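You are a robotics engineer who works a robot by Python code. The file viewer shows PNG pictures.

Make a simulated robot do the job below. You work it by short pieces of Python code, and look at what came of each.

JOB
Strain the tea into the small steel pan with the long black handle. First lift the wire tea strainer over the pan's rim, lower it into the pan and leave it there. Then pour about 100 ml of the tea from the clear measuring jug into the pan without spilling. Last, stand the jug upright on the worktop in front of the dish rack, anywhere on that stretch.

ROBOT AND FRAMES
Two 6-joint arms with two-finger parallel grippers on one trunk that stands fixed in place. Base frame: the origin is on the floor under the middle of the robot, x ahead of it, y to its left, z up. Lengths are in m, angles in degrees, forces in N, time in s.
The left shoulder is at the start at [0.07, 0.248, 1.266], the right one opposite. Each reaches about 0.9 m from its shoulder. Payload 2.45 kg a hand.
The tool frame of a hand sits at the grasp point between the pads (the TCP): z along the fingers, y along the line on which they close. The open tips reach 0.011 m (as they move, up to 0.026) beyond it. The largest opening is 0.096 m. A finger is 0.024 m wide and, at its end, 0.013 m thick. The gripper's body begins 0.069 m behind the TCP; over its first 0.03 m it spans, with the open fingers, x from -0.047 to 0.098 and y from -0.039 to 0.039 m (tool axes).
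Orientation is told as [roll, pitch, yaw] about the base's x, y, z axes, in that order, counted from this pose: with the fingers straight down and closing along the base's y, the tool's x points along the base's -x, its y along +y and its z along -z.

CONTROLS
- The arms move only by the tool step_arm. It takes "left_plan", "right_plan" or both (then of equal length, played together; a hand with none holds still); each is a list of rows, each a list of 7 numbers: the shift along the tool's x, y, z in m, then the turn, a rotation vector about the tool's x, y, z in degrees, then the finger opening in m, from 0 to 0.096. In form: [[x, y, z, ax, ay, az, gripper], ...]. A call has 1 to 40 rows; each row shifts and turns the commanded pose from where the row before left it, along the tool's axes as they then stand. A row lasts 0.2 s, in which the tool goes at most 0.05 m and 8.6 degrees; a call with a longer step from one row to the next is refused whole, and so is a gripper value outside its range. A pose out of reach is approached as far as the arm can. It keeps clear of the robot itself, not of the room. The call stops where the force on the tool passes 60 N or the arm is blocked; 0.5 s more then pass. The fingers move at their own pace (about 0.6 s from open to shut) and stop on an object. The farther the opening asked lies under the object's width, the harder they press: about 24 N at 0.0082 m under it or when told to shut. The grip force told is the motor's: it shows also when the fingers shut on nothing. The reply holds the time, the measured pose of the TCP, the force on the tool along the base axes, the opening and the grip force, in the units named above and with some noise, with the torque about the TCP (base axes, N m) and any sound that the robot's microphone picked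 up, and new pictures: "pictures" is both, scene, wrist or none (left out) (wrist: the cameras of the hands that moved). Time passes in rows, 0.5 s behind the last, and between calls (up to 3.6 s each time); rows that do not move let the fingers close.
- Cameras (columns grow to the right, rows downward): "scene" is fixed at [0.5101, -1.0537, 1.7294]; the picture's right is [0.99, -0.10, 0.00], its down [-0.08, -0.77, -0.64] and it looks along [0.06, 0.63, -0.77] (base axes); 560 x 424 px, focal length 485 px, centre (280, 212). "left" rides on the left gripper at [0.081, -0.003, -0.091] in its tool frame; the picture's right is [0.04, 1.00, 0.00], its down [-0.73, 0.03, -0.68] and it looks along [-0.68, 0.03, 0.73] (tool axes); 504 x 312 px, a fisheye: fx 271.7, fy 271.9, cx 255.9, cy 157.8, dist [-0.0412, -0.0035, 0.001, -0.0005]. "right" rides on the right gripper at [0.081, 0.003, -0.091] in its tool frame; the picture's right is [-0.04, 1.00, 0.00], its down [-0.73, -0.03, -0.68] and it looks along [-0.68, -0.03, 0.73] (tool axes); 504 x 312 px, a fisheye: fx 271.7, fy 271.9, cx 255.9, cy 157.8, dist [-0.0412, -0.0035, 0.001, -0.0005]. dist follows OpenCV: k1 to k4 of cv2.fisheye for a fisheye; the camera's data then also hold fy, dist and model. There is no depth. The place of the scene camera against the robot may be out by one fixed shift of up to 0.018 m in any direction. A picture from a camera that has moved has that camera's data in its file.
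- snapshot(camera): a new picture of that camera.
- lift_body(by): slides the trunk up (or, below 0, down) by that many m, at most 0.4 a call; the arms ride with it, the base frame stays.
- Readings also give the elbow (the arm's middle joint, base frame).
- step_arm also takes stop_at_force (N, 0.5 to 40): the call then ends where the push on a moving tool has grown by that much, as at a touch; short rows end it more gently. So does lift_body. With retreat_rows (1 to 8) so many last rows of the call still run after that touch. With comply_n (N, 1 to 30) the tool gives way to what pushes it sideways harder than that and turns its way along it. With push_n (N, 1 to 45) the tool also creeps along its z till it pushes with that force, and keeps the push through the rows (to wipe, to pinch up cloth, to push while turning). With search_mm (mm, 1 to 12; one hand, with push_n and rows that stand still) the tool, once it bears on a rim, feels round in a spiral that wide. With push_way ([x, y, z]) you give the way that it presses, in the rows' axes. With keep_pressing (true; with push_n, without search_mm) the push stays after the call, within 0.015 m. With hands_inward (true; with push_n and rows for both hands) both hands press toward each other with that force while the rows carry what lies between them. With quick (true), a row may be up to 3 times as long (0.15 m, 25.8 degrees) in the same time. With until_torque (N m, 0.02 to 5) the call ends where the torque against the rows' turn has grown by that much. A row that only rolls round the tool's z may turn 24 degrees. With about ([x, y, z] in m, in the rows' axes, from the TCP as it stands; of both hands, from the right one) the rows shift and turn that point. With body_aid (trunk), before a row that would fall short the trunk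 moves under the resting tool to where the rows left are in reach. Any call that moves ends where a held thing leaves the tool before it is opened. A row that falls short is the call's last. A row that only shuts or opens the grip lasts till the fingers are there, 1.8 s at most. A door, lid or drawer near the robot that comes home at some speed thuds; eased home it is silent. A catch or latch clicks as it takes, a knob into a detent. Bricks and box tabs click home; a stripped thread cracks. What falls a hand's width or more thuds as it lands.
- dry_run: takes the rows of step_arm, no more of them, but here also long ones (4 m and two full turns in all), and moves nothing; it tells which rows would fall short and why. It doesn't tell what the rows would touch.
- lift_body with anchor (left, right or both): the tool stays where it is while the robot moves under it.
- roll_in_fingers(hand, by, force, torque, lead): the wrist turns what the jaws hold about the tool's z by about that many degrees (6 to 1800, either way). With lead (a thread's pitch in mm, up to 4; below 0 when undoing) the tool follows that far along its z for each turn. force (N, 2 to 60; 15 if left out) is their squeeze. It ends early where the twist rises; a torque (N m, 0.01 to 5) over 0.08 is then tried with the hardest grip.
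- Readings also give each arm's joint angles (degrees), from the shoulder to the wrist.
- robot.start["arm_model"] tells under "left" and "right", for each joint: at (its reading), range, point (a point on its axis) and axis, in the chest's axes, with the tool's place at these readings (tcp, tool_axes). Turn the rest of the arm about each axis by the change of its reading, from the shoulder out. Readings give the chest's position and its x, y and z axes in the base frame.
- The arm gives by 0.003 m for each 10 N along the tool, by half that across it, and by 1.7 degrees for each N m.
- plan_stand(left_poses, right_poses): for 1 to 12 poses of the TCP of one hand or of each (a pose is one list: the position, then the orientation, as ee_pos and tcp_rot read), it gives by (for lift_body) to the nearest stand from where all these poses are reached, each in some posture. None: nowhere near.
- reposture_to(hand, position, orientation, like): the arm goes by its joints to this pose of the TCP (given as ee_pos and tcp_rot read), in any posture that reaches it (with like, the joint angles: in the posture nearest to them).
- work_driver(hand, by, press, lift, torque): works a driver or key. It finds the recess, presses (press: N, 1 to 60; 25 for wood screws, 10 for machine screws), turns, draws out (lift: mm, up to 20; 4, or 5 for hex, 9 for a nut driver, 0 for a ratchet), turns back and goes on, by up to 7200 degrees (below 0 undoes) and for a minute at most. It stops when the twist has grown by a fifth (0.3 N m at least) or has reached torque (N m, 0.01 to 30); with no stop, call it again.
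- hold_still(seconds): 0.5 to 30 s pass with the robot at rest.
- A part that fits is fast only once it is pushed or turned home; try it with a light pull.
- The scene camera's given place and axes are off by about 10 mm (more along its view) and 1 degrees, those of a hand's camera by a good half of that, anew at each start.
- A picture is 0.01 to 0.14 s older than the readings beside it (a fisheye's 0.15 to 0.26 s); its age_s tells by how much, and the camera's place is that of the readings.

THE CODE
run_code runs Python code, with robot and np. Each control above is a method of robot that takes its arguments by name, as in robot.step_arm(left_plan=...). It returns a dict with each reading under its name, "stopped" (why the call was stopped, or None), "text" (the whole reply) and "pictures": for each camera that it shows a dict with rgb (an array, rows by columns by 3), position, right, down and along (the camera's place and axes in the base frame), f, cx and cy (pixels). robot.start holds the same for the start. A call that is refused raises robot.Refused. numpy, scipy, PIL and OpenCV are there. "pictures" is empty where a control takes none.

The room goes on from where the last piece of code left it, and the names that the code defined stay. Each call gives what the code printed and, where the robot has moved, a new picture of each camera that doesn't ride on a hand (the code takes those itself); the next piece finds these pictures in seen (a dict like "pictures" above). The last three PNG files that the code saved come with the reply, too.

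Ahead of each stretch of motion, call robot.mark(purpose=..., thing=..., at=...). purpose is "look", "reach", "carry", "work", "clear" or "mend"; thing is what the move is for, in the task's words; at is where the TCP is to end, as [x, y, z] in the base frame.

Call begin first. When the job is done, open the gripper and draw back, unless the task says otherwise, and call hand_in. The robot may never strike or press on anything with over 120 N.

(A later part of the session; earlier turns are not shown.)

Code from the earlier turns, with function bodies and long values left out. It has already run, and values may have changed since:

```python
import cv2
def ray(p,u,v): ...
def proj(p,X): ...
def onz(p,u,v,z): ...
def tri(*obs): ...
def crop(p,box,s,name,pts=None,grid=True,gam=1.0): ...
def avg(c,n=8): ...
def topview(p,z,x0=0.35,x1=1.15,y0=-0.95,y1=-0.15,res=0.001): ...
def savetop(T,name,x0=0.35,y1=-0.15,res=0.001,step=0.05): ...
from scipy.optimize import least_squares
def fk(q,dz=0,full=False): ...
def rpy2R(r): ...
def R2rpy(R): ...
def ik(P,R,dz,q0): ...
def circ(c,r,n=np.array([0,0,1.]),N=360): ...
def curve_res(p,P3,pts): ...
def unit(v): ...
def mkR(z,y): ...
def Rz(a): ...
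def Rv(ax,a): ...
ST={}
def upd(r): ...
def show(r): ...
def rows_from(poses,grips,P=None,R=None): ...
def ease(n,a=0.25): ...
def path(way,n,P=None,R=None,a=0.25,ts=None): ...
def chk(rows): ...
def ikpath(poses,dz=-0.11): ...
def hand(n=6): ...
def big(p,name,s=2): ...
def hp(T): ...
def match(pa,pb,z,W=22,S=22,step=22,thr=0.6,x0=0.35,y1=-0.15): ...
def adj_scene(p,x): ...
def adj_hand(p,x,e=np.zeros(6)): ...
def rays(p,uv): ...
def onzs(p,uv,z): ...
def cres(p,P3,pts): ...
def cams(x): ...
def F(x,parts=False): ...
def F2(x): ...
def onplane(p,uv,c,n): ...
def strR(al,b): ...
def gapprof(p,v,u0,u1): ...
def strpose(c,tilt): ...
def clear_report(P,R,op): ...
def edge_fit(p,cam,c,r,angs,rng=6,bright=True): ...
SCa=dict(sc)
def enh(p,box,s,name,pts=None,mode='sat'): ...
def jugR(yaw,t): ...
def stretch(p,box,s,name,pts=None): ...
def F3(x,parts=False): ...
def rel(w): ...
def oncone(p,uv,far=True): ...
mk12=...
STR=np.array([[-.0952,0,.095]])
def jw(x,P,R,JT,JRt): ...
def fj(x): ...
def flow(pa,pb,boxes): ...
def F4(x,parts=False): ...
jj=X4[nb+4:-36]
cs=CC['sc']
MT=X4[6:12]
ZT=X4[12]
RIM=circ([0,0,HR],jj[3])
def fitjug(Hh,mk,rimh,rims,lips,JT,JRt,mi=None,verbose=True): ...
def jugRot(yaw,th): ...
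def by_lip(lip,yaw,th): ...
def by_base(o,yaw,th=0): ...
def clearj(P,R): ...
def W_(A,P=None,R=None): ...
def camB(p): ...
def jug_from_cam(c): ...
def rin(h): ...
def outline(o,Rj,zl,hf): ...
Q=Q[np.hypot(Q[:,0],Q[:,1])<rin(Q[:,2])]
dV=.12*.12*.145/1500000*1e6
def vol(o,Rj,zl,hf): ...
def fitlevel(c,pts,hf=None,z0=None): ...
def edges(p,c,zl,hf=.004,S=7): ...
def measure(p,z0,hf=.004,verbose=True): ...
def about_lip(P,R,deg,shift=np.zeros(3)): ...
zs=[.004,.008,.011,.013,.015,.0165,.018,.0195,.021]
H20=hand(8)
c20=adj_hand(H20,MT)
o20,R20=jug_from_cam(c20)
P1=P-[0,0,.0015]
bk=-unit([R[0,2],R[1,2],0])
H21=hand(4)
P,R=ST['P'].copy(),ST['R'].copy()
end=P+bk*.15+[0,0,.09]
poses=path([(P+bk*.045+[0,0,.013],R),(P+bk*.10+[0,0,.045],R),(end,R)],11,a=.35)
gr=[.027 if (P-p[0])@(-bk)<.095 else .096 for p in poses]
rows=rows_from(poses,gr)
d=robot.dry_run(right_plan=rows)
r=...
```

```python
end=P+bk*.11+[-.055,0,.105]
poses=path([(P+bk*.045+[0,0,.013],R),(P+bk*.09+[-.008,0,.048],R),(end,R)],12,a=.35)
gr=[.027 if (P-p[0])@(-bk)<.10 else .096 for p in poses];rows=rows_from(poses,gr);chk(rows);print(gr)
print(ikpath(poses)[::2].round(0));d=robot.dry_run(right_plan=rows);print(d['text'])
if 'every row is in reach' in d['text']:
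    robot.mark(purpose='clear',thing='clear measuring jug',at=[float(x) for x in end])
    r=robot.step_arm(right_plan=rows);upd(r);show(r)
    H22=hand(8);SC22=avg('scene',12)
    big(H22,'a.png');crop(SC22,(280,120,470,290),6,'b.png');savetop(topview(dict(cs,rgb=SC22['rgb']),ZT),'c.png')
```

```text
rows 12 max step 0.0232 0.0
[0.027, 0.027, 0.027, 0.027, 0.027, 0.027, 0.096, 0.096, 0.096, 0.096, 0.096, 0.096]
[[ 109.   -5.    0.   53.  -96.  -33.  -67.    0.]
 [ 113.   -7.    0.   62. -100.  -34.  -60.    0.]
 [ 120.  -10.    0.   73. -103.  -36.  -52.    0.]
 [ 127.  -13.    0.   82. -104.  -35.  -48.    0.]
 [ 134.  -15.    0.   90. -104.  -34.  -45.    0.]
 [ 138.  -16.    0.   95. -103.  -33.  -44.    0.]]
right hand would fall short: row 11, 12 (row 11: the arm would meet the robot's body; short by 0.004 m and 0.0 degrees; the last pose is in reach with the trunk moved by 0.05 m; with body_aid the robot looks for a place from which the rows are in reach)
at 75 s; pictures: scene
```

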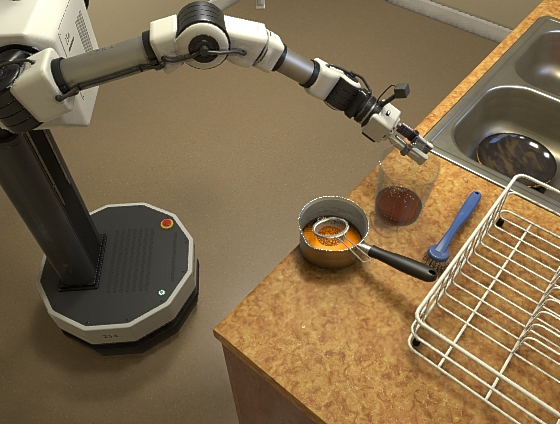

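```python
poses=path([(P+bk*.045+[0,0,.013],R),(P+bk*.09+[-.008,0,.048],Rz(-5)@R),(end,Rz(-25)@R)],12,a=.35)
gr=[.027 if (P-p[0])@(-bk)<.10 else .096 for p in poses];rows=rows_from(poses,gr);chk(rows)
Jf=o20.copy()
print([round(float(min(np.linalg.norm((p[0]+p[1]@np.array([0,g_/2+w,z])-Jf)[:2]) for w,z in[(.013,.024),(.013,0),(.021,-.025)])),3) for p,g_ in zip(poses,gr)])
print(ikpath(poses)[::2].round(0));d=robot.dry_run(right_plan=rows);print(d['text'])
if 'every row is in reach' in d['text']:
    robot.mark(purpose='clear',thing='clear measuring jug',at=[float(x) for x in end])
    r=robot.step_arm(right_plan=rows);upd(r);show(r)
    H22=hand(8);SC22=avg('scene',12)
    big(H22,'a.png');crop(SC22,(280,120,470,290),6,'b.png');savetop(topview(dict(cs,rgb=SC22['rgb']),ZT),'c.png')
```

```text
rows 12 max step 0.0276 4.51
[0.069, 0.069, 0.071, 0.079, 0.092, 0.104, 0.107, 0.125, 0.142, 0.154, 0.162, 0.165]
[[ 109.   -5.    0.   53.  -96.  -33.  -67.    0.]
 [ 114.   -7.    0.   63. -101.  -35.  -59.    0.]
 [ 121.  -11.    0.   74.  -99.  -38.  -54.    0.]
 [ 127.  -15.    0.   79.  -89.  -42.  -56.    0.]
 [ 130.  -19.    0.   79.  -76.  -48.  -61.    0.]
 [ 131.  -20.    0.   77.  -69.  -54.  -64.    0.]]
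right hand would fall short: row 9, 10, 11, 12 (row 9: the arm would meet the robot's body; short by 0.007 m and 2.0 degrees; the last pose is in reach with the trunk moved by 0.1 m; with body_aid the robot looks for a place from which the rows are in reach)
at 75 s; pictures: scene
```

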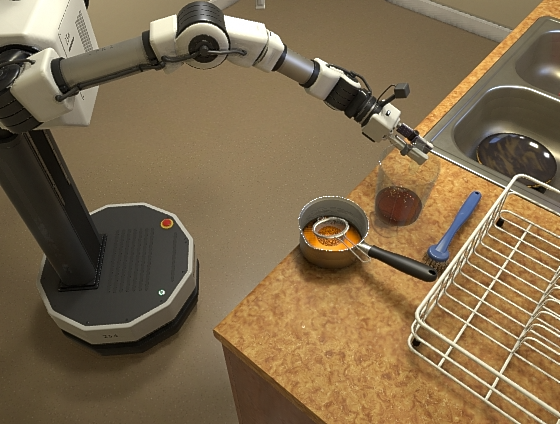

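```python
end=P+bk*.10+[-.065,-.008,.115]
Rd=lambda a:Rv(np.cross([0,0,1.],-bk),a)@R
print(Rd(12)[:,2],R[:,2])
poses=path([(P+bk*.045+[0,0,.013],R),(P+bk*.085+[-.01,0,.05],Rd(3)),(end,Rd(12))],12,a=.35)
gr=[.027 if (P-p[0])@(-bk)<.10 else .096 for p in poses];rows=rows_from(poses,gr);chk(rows)
print([round(float(min(np.linalg.norm((p[0]+p[1]@np.array([0,g_/2+w,z])-Jf)[:2]) for w,z in[(.013,.024),(.013,0),(.021,-.025)])),3) for p,g_ in zip(poses,gr)])
print(ikpath(poses)[::2].round(0));d=robot.dry_run(right_plan=rows);print(d['text'])
if 'every row is in reach' in d['text']:
    robot.mark(purpose='clear',thing='clear measuring jug',at=[float(x) for x in end])
    r=robot.step_arm(right_plan=rows);upd(r);show(r)
    H22=hand(8);SC22=avg('scene',12)
    big(H22,'a.png');crop(SC22,(280,120,470,290),6,'b.png');savetop(topview(dict(cs,rgb=SC22['rgb']),ZT),'c.png')
```

```text
[ 0.6777 -0.4401 -0.5891] [ 0.7656 -0.4972 -0.4082]
rows 12 max step 0.0241 2.17
[0.069, 0.07, 0.071, 0.077, 0.087, 0.097, 0.088, 0.1, 0.113, 0.123, 0.13, 0.134]
[[ 109.   -5.    0.   53.  -96.  -33.  -67.    0.]
 [ 114.   -7.    0.   62. -100.  -34.  -60.    0.]
 [ 121.  -10.    0.   73. -101.  -35.  -54.    0.]
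 [ 129.  -11.    0.   81.  -96.  -32.  -57.    0.]
 [ 136.  -12.    0.   88.  -87.  -28.  -65.    0.]
 [ 141.  -12.    0.   91.  -77.  -26.  -74.    0.]]
every row is in reach
{'stopped': None, 'time_s': 78.6, 'ee_pos': [0.7202, -0.2593, 1.1303], 'tcp_rot': [4.0, 53.7, 152.3], 'contact_force': [0.1, 0.5, 0.1], 'moment': [-0.03, -0.01, -0.02], 'gripper_width': 0.096, 'grasp_force': 0.0, 'joint angles': [142.9, -11.6, 0.0, 93.0, -77.2, -25.2, -73.7], 'elbow': [0.3152, -0.1736, 1.4318], "right joints allow a turn about the tool's z of": [250.0, -90.0], 'chest position': [0.0042, 0.0013, 1.156]}
  > right joints allow a turn about the tool's z of: [250.0, -90.0]
at 79 s; pictures: scene, a.png, b.png, c.png
```

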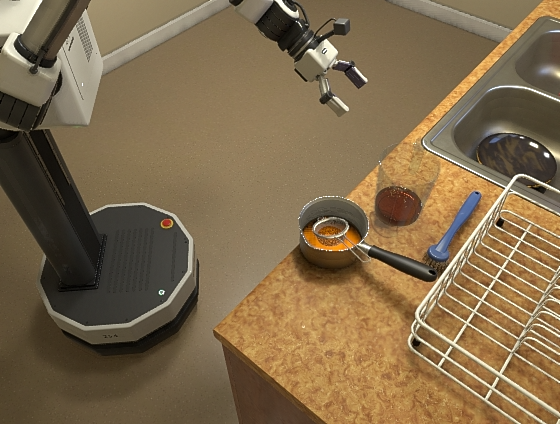

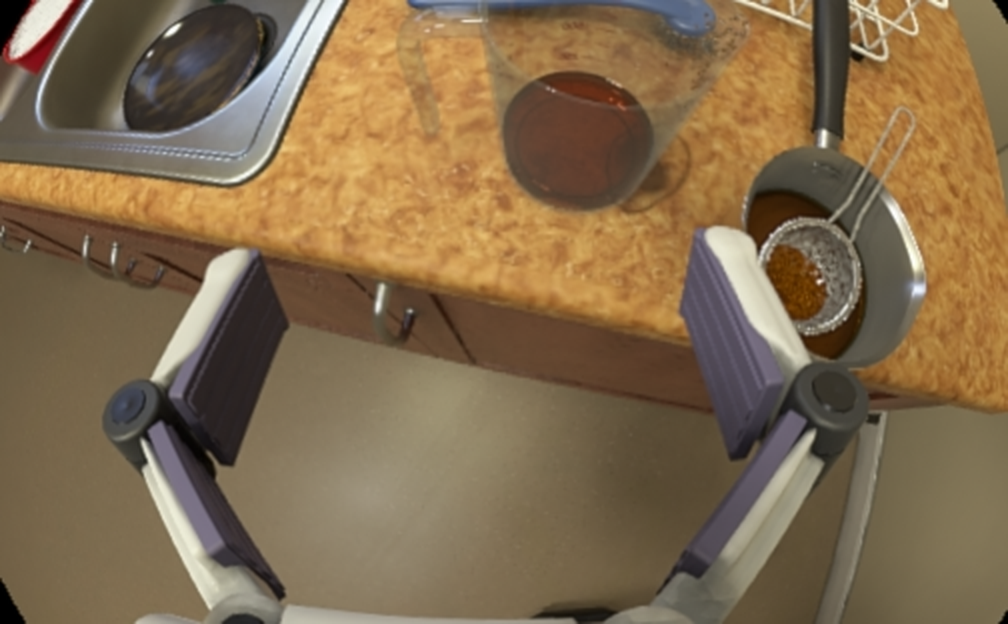

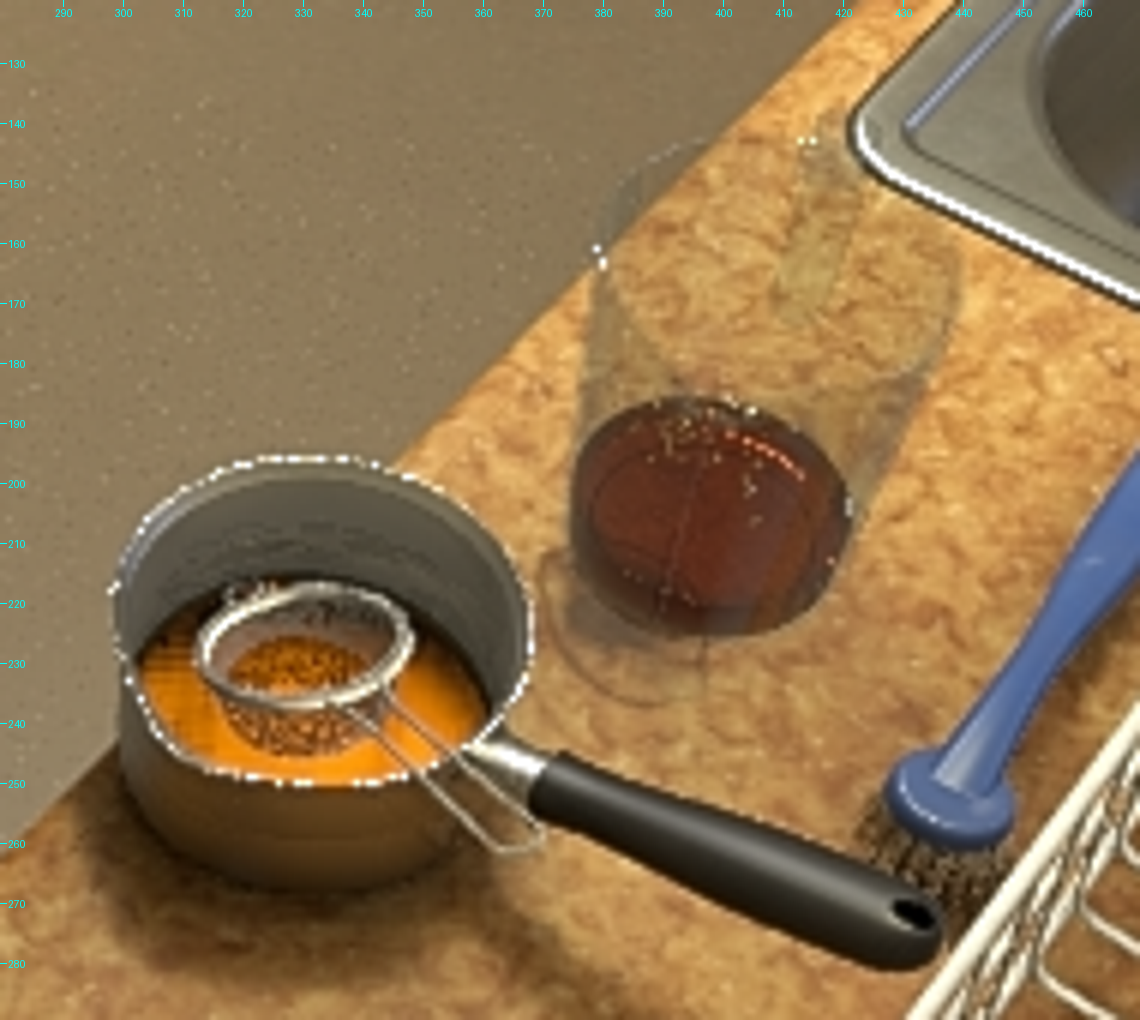

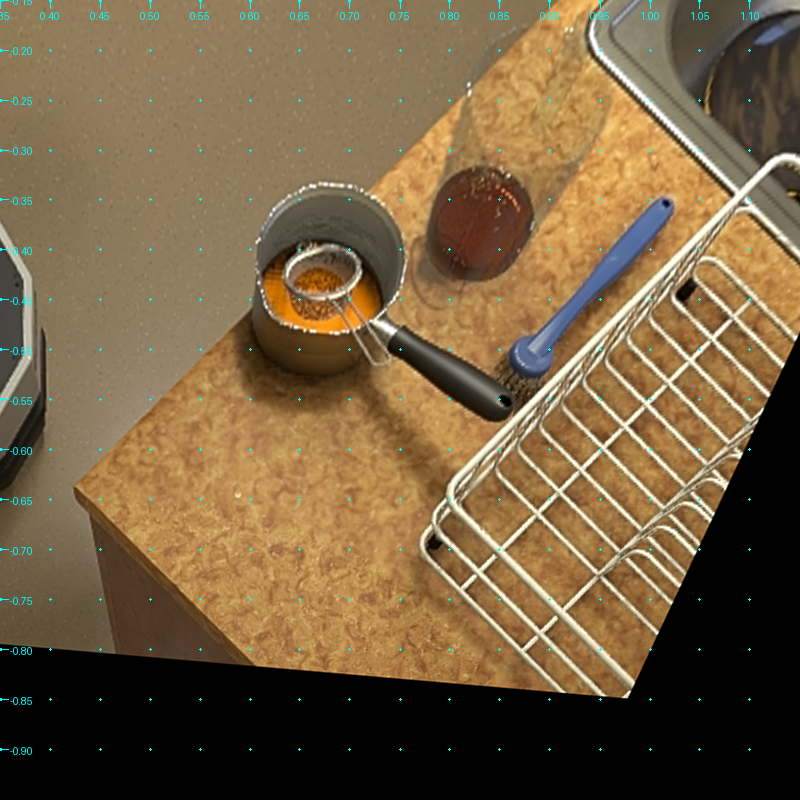

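```python
pts20=[(361.2,130.8),(332.8,139.5),(389.5,140.2),(411.2,161.2),(421.8,192.8),(419.5,216.2),(312.8,162.8)]
s=least_squares(lambda x:cres(c20,o20+circ([0,0,x[0]],rin(x[0])-.0005)@R20.T,pts20),[.025]);h1=s.x[0];print(h1,s.fun.round(1))
h0=jj[4]-ZT;print('level before',h0,'after',h1,'poured ml',((Q[:,2]>h1)&(Q[:,2]<h0)).sum()*dV)
r=robot.hold_still(seconds=1.0);SC23=avg('scene',8)
d=np.abs(SC23['rgb']-SC22['rgb']).mean(2);print('change while resting',d[130:300,290:470].max().round(1))
d0=np.abs(cv2.GaussianBlur(SC23['rgb'],(0,0),1)-cv2.GaussianBlur(SCa['rgb'],(0,0),1)).mean(2)
crop(np.stack([np.clip(d0*6,0,255)]*3,2),(200,100,560,424),3,'a.png')
```

```text
0.024862449049803295 [ 0.3 -0.6 -0.4  0.   0.1  0.4  0.2]
level before 0.03831676168364706 after 0.024862449049803295 poured ml 104.695104
change while resting 7.7
at 80 s; pictures: scene, a.png
```

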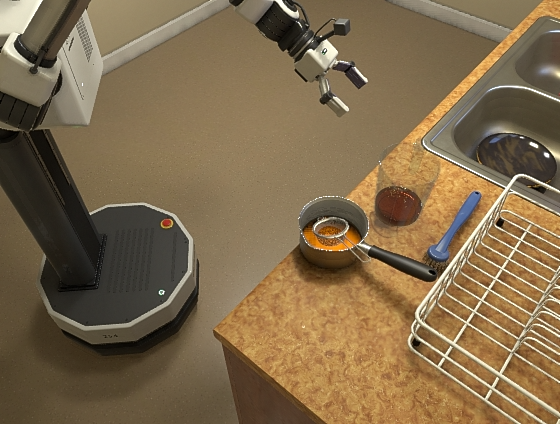

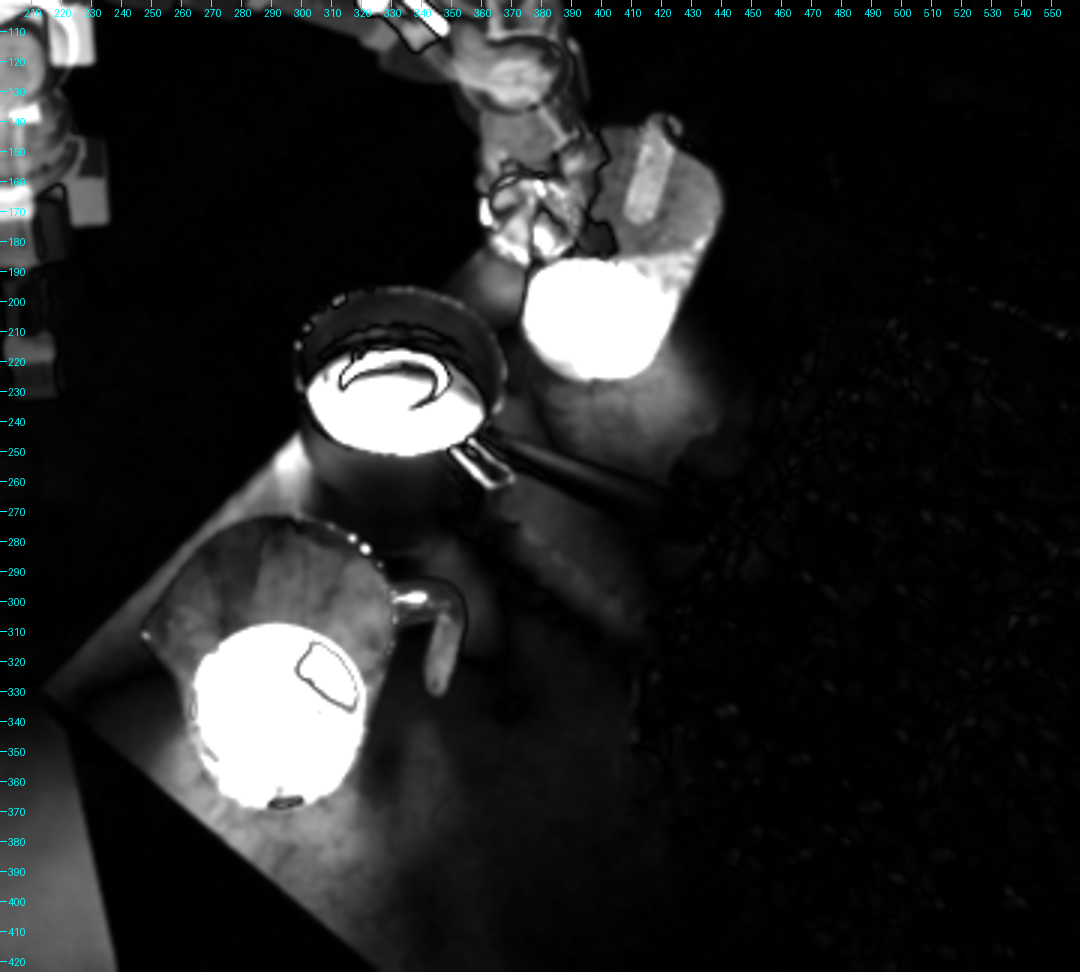

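Request:
hand_in()

```text
Handed in.
```

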